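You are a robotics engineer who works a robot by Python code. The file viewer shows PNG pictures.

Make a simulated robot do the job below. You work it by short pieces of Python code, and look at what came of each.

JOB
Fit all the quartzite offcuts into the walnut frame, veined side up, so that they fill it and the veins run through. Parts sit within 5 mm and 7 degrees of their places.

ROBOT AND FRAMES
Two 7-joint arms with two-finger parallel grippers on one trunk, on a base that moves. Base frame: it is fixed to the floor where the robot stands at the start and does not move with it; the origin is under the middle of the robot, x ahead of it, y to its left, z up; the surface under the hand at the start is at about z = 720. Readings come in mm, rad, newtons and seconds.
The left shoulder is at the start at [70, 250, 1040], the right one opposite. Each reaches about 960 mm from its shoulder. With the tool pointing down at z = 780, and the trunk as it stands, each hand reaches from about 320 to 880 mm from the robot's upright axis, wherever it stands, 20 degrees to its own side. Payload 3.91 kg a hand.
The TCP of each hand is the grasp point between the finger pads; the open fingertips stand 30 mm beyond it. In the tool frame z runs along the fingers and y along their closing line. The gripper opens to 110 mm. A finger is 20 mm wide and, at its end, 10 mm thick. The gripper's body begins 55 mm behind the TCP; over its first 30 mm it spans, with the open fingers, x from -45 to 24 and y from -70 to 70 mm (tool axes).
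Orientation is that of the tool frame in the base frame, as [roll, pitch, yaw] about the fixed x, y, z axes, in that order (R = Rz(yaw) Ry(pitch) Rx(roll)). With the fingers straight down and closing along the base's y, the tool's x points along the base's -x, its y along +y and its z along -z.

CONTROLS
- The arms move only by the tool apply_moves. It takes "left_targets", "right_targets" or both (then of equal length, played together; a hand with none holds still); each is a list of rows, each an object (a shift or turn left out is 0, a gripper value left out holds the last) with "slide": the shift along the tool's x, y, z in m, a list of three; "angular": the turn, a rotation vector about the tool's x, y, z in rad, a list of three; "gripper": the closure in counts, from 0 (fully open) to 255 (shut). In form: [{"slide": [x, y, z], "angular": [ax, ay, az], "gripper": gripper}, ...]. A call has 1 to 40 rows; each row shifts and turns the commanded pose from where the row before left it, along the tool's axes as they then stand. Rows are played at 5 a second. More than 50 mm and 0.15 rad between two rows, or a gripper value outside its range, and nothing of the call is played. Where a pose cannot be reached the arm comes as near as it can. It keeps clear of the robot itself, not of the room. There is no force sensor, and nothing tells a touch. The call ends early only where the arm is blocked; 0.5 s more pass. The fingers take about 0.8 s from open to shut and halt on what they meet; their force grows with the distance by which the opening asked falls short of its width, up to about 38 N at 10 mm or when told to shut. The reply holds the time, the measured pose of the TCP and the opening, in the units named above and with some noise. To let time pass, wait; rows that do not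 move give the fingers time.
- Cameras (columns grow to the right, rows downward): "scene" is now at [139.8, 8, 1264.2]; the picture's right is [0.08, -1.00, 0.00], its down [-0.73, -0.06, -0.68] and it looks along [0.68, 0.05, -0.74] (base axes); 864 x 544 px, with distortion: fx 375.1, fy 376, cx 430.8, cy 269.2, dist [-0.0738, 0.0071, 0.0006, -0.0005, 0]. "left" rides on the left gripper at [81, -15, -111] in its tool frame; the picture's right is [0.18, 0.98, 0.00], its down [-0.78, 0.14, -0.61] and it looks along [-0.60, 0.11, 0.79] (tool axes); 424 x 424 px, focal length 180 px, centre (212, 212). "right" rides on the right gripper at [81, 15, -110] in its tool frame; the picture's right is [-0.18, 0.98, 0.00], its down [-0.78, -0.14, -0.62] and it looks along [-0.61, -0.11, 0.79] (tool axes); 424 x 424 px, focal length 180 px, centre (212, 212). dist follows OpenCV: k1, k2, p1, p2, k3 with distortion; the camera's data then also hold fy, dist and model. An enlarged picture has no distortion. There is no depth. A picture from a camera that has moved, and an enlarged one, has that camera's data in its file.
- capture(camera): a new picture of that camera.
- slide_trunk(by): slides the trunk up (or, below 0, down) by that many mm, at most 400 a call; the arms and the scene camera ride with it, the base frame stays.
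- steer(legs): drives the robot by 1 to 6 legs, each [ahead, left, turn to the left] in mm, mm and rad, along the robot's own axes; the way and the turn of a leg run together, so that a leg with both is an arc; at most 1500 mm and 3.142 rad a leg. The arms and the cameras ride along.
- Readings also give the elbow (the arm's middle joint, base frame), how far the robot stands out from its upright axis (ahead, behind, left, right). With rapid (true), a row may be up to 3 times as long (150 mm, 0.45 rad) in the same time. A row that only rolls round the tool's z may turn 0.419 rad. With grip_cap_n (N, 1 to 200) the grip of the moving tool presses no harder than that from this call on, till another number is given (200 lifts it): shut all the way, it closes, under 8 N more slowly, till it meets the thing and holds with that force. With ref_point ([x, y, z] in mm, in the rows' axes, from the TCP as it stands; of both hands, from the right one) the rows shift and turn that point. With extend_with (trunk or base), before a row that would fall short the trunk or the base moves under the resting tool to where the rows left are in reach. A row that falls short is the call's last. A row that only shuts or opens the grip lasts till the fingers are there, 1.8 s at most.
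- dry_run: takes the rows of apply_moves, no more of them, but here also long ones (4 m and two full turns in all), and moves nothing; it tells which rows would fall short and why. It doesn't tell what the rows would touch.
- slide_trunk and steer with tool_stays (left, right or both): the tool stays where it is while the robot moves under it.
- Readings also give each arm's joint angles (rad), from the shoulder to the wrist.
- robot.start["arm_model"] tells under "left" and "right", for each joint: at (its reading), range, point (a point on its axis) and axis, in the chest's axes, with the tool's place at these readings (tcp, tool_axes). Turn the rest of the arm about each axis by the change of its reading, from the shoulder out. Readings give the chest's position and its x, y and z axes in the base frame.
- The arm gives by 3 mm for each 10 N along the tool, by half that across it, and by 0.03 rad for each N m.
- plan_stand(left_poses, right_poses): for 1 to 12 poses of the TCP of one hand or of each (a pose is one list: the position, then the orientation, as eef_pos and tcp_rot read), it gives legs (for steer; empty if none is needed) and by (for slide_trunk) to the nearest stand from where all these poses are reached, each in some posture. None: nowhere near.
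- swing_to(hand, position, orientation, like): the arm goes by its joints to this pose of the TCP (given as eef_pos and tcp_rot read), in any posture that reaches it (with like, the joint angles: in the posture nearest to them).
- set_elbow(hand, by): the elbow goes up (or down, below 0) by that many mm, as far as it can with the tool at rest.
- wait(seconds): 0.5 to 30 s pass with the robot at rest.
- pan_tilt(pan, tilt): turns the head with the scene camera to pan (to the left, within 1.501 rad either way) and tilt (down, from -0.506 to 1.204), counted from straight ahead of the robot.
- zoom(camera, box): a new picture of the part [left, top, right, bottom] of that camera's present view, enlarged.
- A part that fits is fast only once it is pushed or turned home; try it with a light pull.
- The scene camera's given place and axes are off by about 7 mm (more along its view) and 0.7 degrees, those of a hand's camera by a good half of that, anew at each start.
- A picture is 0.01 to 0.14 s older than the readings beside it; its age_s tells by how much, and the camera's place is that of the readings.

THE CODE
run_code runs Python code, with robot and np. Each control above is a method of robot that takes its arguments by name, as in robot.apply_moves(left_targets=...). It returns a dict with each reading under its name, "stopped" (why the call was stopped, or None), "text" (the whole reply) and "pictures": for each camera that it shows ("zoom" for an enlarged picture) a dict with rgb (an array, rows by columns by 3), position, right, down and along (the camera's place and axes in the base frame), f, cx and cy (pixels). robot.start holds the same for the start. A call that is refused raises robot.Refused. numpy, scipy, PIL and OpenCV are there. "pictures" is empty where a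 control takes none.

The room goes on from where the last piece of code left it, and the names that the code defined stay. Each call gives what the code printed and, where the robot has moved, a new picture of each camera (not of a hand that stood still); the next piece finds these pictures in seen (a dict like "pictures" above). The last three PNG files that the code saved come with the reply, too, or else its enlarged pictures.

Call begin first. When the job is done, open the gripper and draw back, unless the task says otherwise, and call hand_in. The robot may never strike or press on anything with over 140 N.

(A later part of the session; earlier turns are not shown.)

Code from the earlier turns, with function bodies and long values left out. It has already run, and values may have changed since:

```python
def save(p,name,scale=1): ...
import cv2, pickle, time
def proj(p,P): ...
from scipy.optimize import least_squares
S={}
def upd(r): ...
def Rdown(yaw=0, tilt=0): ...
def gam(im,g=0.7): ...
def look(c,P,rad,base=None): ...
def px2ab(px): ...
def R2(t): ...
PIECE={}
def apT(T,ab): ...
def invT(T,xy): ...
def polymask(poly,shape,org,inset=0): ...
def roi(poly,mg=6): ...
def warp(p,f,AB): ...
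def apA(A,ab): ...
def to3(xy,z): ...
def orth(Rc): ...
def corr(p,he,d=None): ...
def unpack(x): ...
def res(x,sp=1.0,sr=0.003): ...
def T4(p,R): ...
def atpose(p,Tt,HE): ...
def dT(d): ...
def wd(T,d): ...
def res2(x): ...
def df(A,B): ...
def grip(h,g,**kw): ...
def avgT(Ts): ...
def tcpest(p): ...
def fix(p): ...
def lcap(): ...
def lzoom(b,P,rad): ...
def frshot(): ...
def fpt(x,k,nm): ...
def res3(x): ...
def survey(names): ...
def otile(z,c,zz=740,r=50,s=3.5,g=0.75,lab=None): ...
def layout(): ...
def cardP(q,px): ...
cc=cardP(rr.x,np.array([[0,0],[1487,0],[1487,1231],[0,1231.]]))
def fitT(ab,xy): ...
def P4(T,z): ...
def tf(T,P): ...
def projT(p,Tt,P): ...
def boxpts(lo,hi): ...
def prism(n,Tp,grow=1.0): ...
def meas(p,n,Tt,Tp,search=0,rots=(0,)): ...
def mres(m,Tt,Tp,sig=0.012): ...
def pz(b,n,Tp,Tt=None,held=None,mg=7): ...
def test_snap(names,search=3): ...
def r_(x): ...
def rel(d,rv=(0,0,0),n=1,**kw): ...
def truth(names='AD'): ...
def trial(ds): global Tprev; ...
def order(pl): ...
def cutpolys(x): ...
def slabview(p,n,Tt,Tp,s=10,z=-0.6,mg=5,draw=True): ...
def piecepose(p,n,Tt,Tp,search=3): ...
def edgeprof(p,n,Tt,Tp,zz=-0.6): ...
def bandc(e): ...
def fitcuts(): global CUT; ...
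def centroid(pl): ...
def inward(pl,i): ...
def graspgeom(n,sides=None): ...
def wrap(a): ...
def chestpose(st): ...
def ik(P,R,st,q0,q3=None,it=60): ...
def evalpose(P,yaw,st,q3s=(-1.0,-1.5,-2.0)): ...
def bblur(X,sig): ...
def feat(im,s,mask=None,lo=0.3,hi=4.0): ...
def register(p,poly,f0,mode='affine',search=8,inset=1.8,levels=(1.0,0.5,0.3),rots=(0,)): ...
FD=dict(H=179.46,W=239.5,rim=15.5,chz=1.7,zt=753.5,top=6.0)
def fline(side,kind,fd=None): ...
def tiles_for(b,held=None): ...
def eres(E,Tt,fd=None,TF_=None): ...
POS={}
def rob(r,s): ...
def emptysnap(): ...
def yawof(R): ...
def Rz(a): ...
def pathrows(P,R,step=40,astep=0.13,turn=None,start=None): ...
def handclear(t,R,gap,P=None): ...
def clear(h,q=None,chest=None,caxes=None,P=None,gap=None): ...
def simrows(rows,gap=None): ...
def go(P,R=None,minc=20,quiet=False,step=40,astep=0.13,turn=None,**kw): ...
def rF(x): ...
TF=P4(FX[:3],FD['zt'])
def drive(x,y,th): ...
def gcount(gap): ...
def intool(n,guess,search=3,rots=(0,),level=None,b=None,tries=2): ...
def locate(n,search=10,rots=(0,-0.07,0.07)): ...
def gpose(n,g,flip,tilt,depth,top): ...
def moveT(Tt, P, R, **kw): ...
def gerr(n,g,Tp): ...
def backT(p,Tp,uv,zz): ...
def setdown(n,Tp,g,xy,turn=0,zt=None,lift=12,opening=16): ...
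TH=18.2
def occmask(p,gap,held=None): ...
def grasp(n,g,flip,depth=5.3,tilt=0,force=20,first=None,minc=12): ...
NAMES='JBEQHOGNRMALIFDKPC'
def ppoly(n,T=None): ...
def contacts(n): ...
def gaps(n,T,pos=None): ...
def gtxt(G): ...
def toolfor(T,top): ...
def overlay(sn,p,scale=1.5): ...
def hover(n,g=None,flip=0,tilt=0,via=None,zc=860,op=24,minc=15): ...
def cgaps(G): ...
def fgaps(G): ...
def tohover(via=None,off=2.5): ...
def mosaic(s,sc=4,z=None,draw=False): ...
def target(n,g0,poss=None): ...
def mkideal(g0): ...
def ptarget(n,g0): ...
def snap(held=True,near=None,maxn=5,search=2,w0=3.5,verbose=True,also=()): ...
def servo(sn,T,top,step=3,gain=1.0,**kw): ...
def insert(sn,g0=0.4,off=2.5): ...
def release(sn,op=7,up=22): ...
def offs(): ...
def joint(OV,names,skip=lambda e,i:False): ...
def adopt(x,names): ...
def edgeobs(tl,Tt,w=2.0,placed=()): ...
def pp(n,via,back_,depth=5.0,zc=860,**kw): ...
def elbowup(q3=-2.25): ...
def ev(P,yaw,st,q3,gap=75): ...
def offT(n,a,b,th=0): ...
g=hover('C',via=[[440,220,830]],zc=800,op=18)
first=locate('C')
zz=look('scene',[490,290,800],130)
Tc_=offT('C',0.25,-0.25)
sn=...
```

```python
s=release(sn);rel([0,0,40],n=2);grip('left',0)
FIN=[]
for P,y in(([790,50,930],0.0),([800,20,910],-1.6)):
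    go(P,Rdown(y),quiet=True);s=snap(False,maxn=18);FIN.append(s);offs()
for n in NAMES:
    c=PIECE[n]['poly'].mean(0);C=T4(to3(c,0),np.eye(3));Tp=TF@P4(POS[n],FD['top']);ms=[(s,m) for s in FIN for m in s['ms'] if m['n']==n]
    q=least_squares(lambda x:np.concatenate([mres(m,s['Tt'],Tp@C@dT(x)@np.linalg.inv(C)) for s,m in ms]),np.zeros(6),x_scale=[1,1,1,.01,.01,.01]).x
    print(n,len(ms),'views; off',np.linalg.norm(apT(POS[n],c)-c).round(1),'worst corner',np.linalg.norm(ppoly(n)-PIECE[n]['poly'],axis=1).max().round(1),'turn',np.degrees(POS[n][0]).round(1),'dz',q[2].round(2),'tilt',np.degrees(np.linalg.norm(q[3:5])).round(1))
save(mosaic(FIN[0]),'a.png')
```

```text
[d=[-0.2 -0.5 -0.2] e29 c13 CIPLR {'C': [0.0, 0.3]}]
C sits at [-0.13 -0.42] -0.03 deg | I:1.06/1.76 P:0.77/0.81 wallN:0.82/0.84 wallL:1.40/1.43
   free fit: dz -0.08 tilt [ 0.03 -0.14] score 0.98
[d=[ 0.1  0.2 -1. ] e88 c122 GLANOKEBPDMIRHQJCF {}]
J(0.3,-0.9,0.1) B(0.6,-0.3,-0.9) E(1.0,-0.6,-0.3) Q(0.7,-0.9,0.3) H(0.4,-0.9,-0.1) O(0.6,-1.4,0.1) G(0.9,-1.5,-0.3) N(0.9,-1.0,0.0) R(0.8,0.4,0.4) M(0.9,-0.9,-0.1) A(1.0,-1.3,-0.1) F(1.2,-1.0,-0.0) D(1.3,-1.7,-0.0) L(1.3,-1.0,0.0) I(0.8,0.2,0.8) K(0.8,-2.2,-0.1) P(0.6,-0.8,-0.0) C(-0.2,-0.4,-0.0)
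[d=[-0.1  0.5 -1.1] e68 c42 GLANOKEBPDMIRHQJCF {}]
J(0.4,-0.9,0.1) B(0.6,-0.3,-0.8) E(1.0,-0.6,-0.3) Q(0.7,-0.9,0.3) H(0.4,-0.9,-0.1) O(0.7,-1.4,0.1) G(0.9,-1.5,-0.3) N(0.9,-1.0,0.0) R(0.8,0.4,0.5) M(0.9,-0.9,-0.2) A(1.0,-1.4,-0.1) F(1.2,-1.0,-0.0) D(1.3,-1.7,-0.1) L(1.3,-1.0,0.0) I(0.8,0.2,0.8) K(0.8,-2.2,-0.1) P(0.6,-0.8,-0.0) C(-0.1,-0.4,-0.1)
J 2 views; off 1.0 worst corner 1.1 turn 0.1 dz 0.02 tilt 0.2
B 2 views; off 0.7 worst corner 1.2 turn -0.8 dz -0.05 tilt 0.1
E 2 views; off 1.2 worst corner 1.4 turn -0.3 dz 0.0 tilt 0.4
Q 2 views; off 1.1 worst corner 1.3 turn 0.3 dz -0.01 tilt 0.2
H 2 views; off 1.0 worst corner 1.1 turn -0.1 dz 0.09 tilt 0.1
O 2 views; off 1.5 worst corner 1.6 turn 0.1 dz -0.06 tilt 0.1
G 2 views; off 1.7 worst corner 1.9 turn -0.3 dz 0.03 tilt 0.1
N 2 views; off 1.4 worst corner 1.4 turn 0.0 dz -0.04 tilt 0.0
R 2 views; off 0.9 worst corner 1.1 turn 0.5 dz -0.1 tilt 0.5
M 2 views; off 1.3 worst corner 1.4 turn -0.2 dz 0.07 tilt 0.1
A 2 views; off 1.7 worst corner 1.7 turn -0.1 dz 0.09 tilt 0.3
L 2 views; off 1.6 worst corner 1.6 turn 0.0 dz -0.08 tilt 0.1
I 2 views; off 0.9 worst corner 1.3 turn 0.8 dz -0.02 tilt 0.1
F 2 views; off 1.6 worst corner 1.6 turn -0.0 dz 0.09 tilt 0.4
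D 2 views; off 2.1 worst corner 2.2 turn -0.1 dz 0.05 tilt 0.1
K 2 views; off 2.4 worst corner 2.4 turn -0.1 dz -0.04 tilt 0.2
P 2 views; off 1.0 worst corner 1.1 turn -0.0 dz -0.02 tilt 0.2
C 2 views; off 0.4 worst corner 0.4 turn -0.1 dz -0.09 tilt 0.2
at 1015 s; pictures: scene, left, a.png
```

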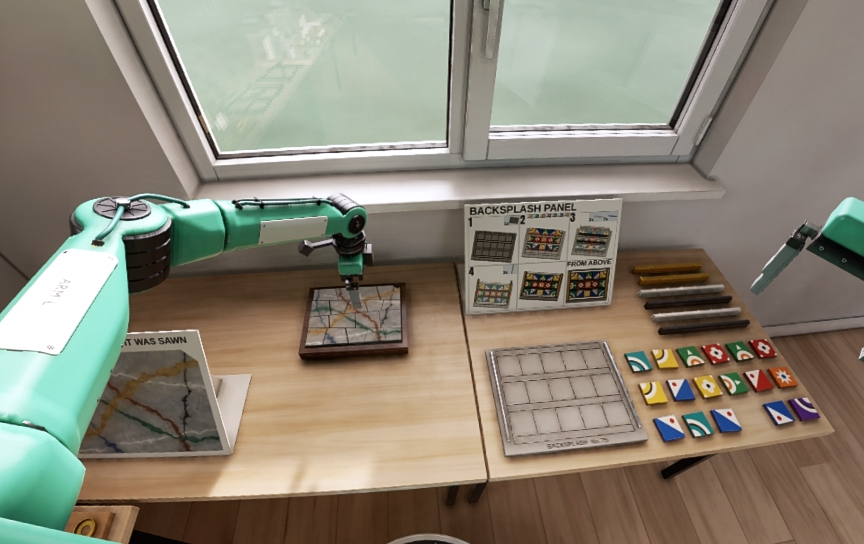

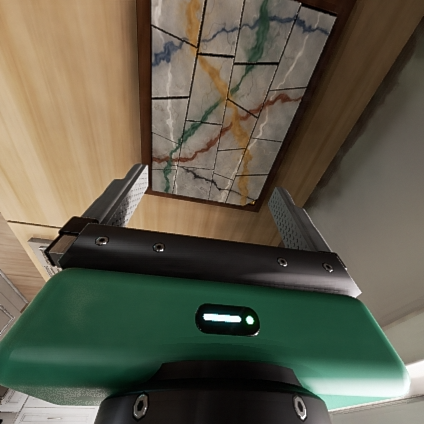

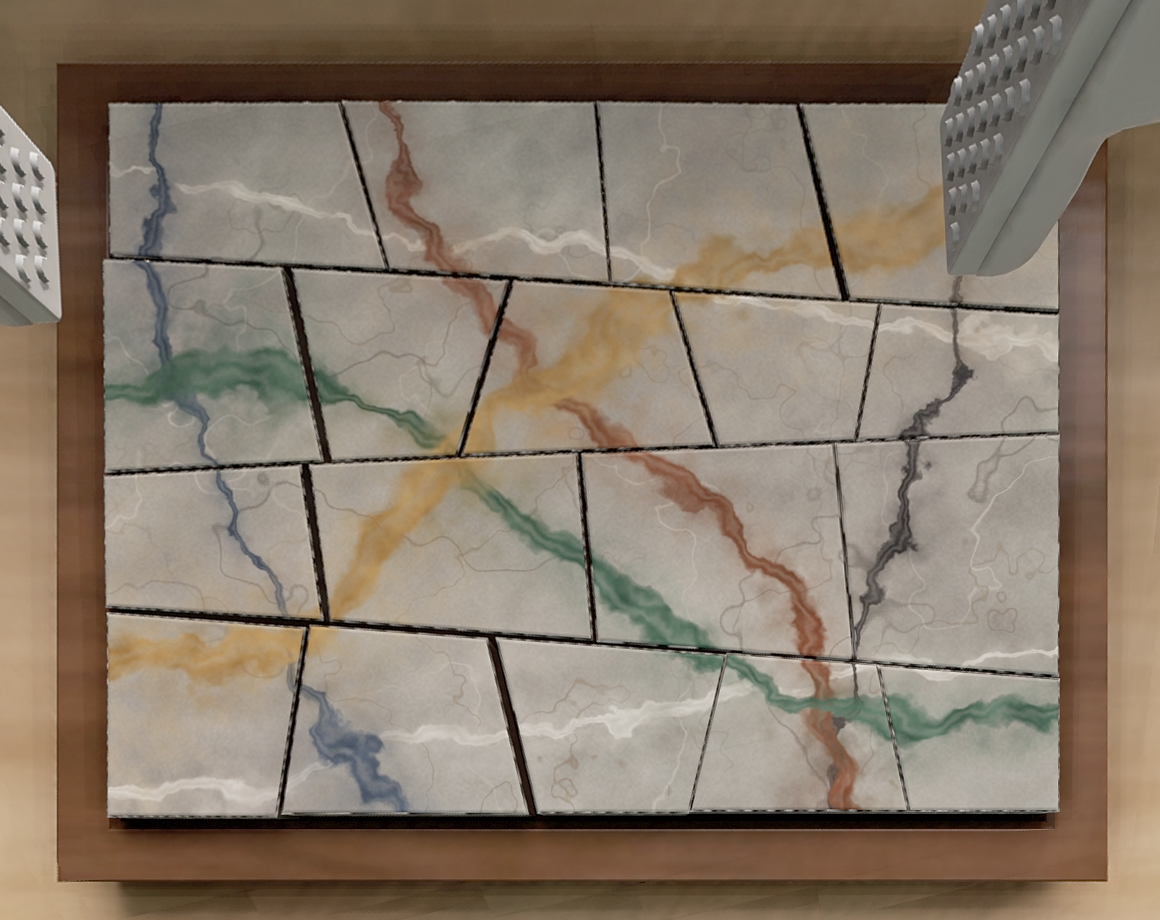

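```python
go([640,100,1120],Rdown(-0.5));go([540,430,1200],Rdown(0));upd(robot.wait(seconds=2));b=lcap()
im=b['rgb'].copy();cv2.polylines(im,[np.round(proj(b,cc)).astype(np.int32)],True,(255,0,0),1);save(im,'a.png',2)
go([450,330,1250],Rdown(0));upd(robot.wait(seconds=2))
zz=look('scene',[807,47,760],150);save(gam(zz['rgb'],0.8),'b.png');print(S['left_finger_gap'],S['right_finger_gap'],S['left_eef_pos'],S['right_eef_pos'])
```

```text
at [ 640.7  101.4 1119.1] yaw -0.5 {'upper': 370, 'fore': 319, 'wrist': 272, 'hand': 181} q [ 1.8  0.9 -2.   2.   1.6 -1.3  0.7]
at [ 540.8  430.9 1198.5] yaw -0.0 {'upper': 289, 'fore': 302, 'wrist': 290, 'hand': 207} q [ 2.   1.8 -1.8  2.   1.6 -1.8  0.5]
at [ 448.1  328.7 1250.8] yaw 0.0 {'upper': 288, 'fore': 301, 'wrist': 373, 'hand': 298} q [ 2.   1.8 -1.7  2.4  1.8 -1.9  0.8]
110.0 109.9 [447.7, 329.6, 1249.5] [373.5, -526.9, 1278.3]
at 1026 s; pictures: scene, left, a.png, b.png
```

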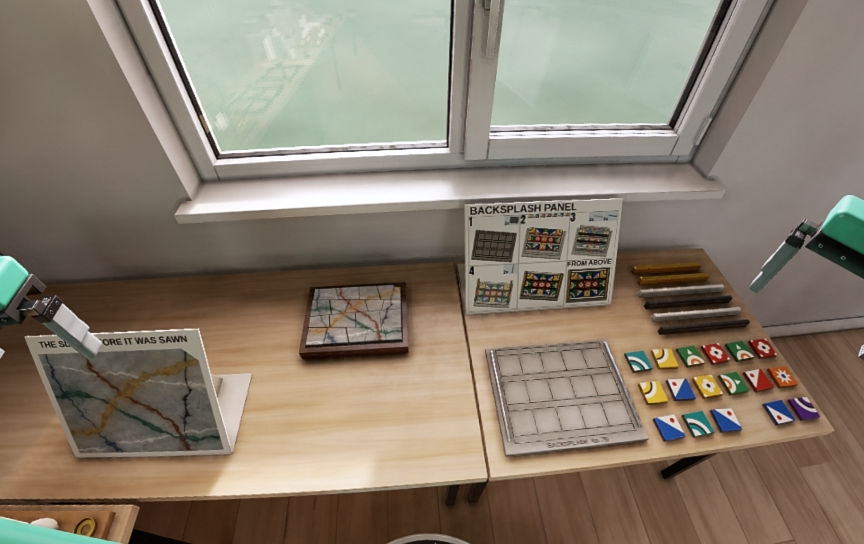

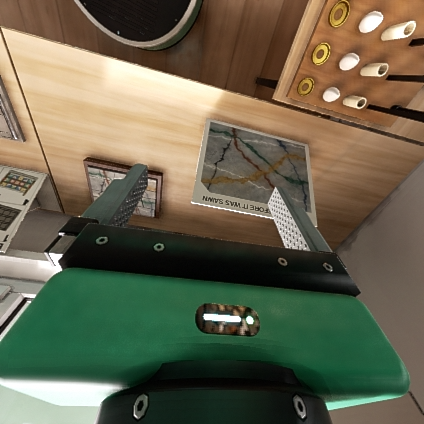

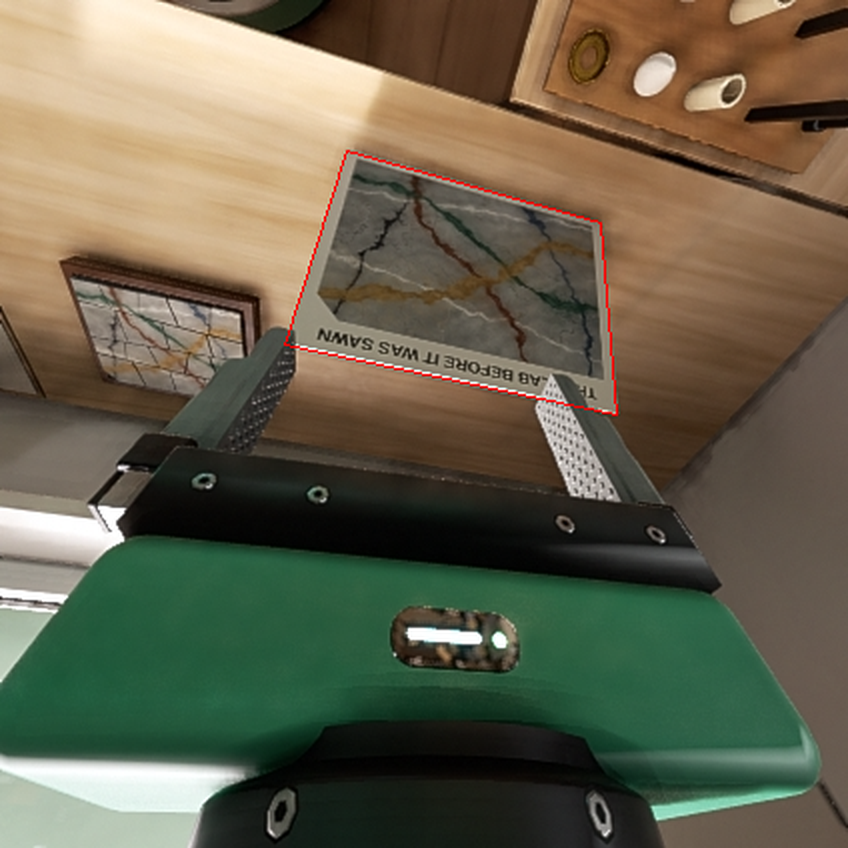

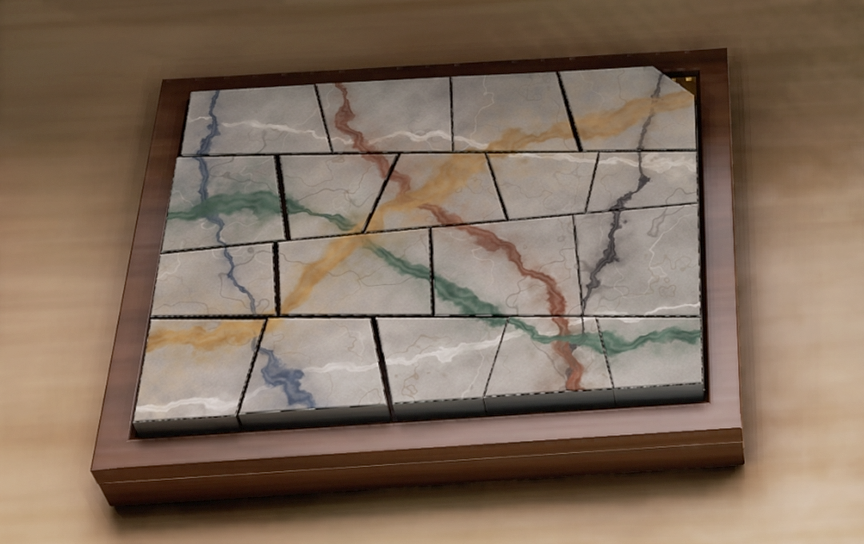

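Request:
hand_in()

```text
Handed in.
```

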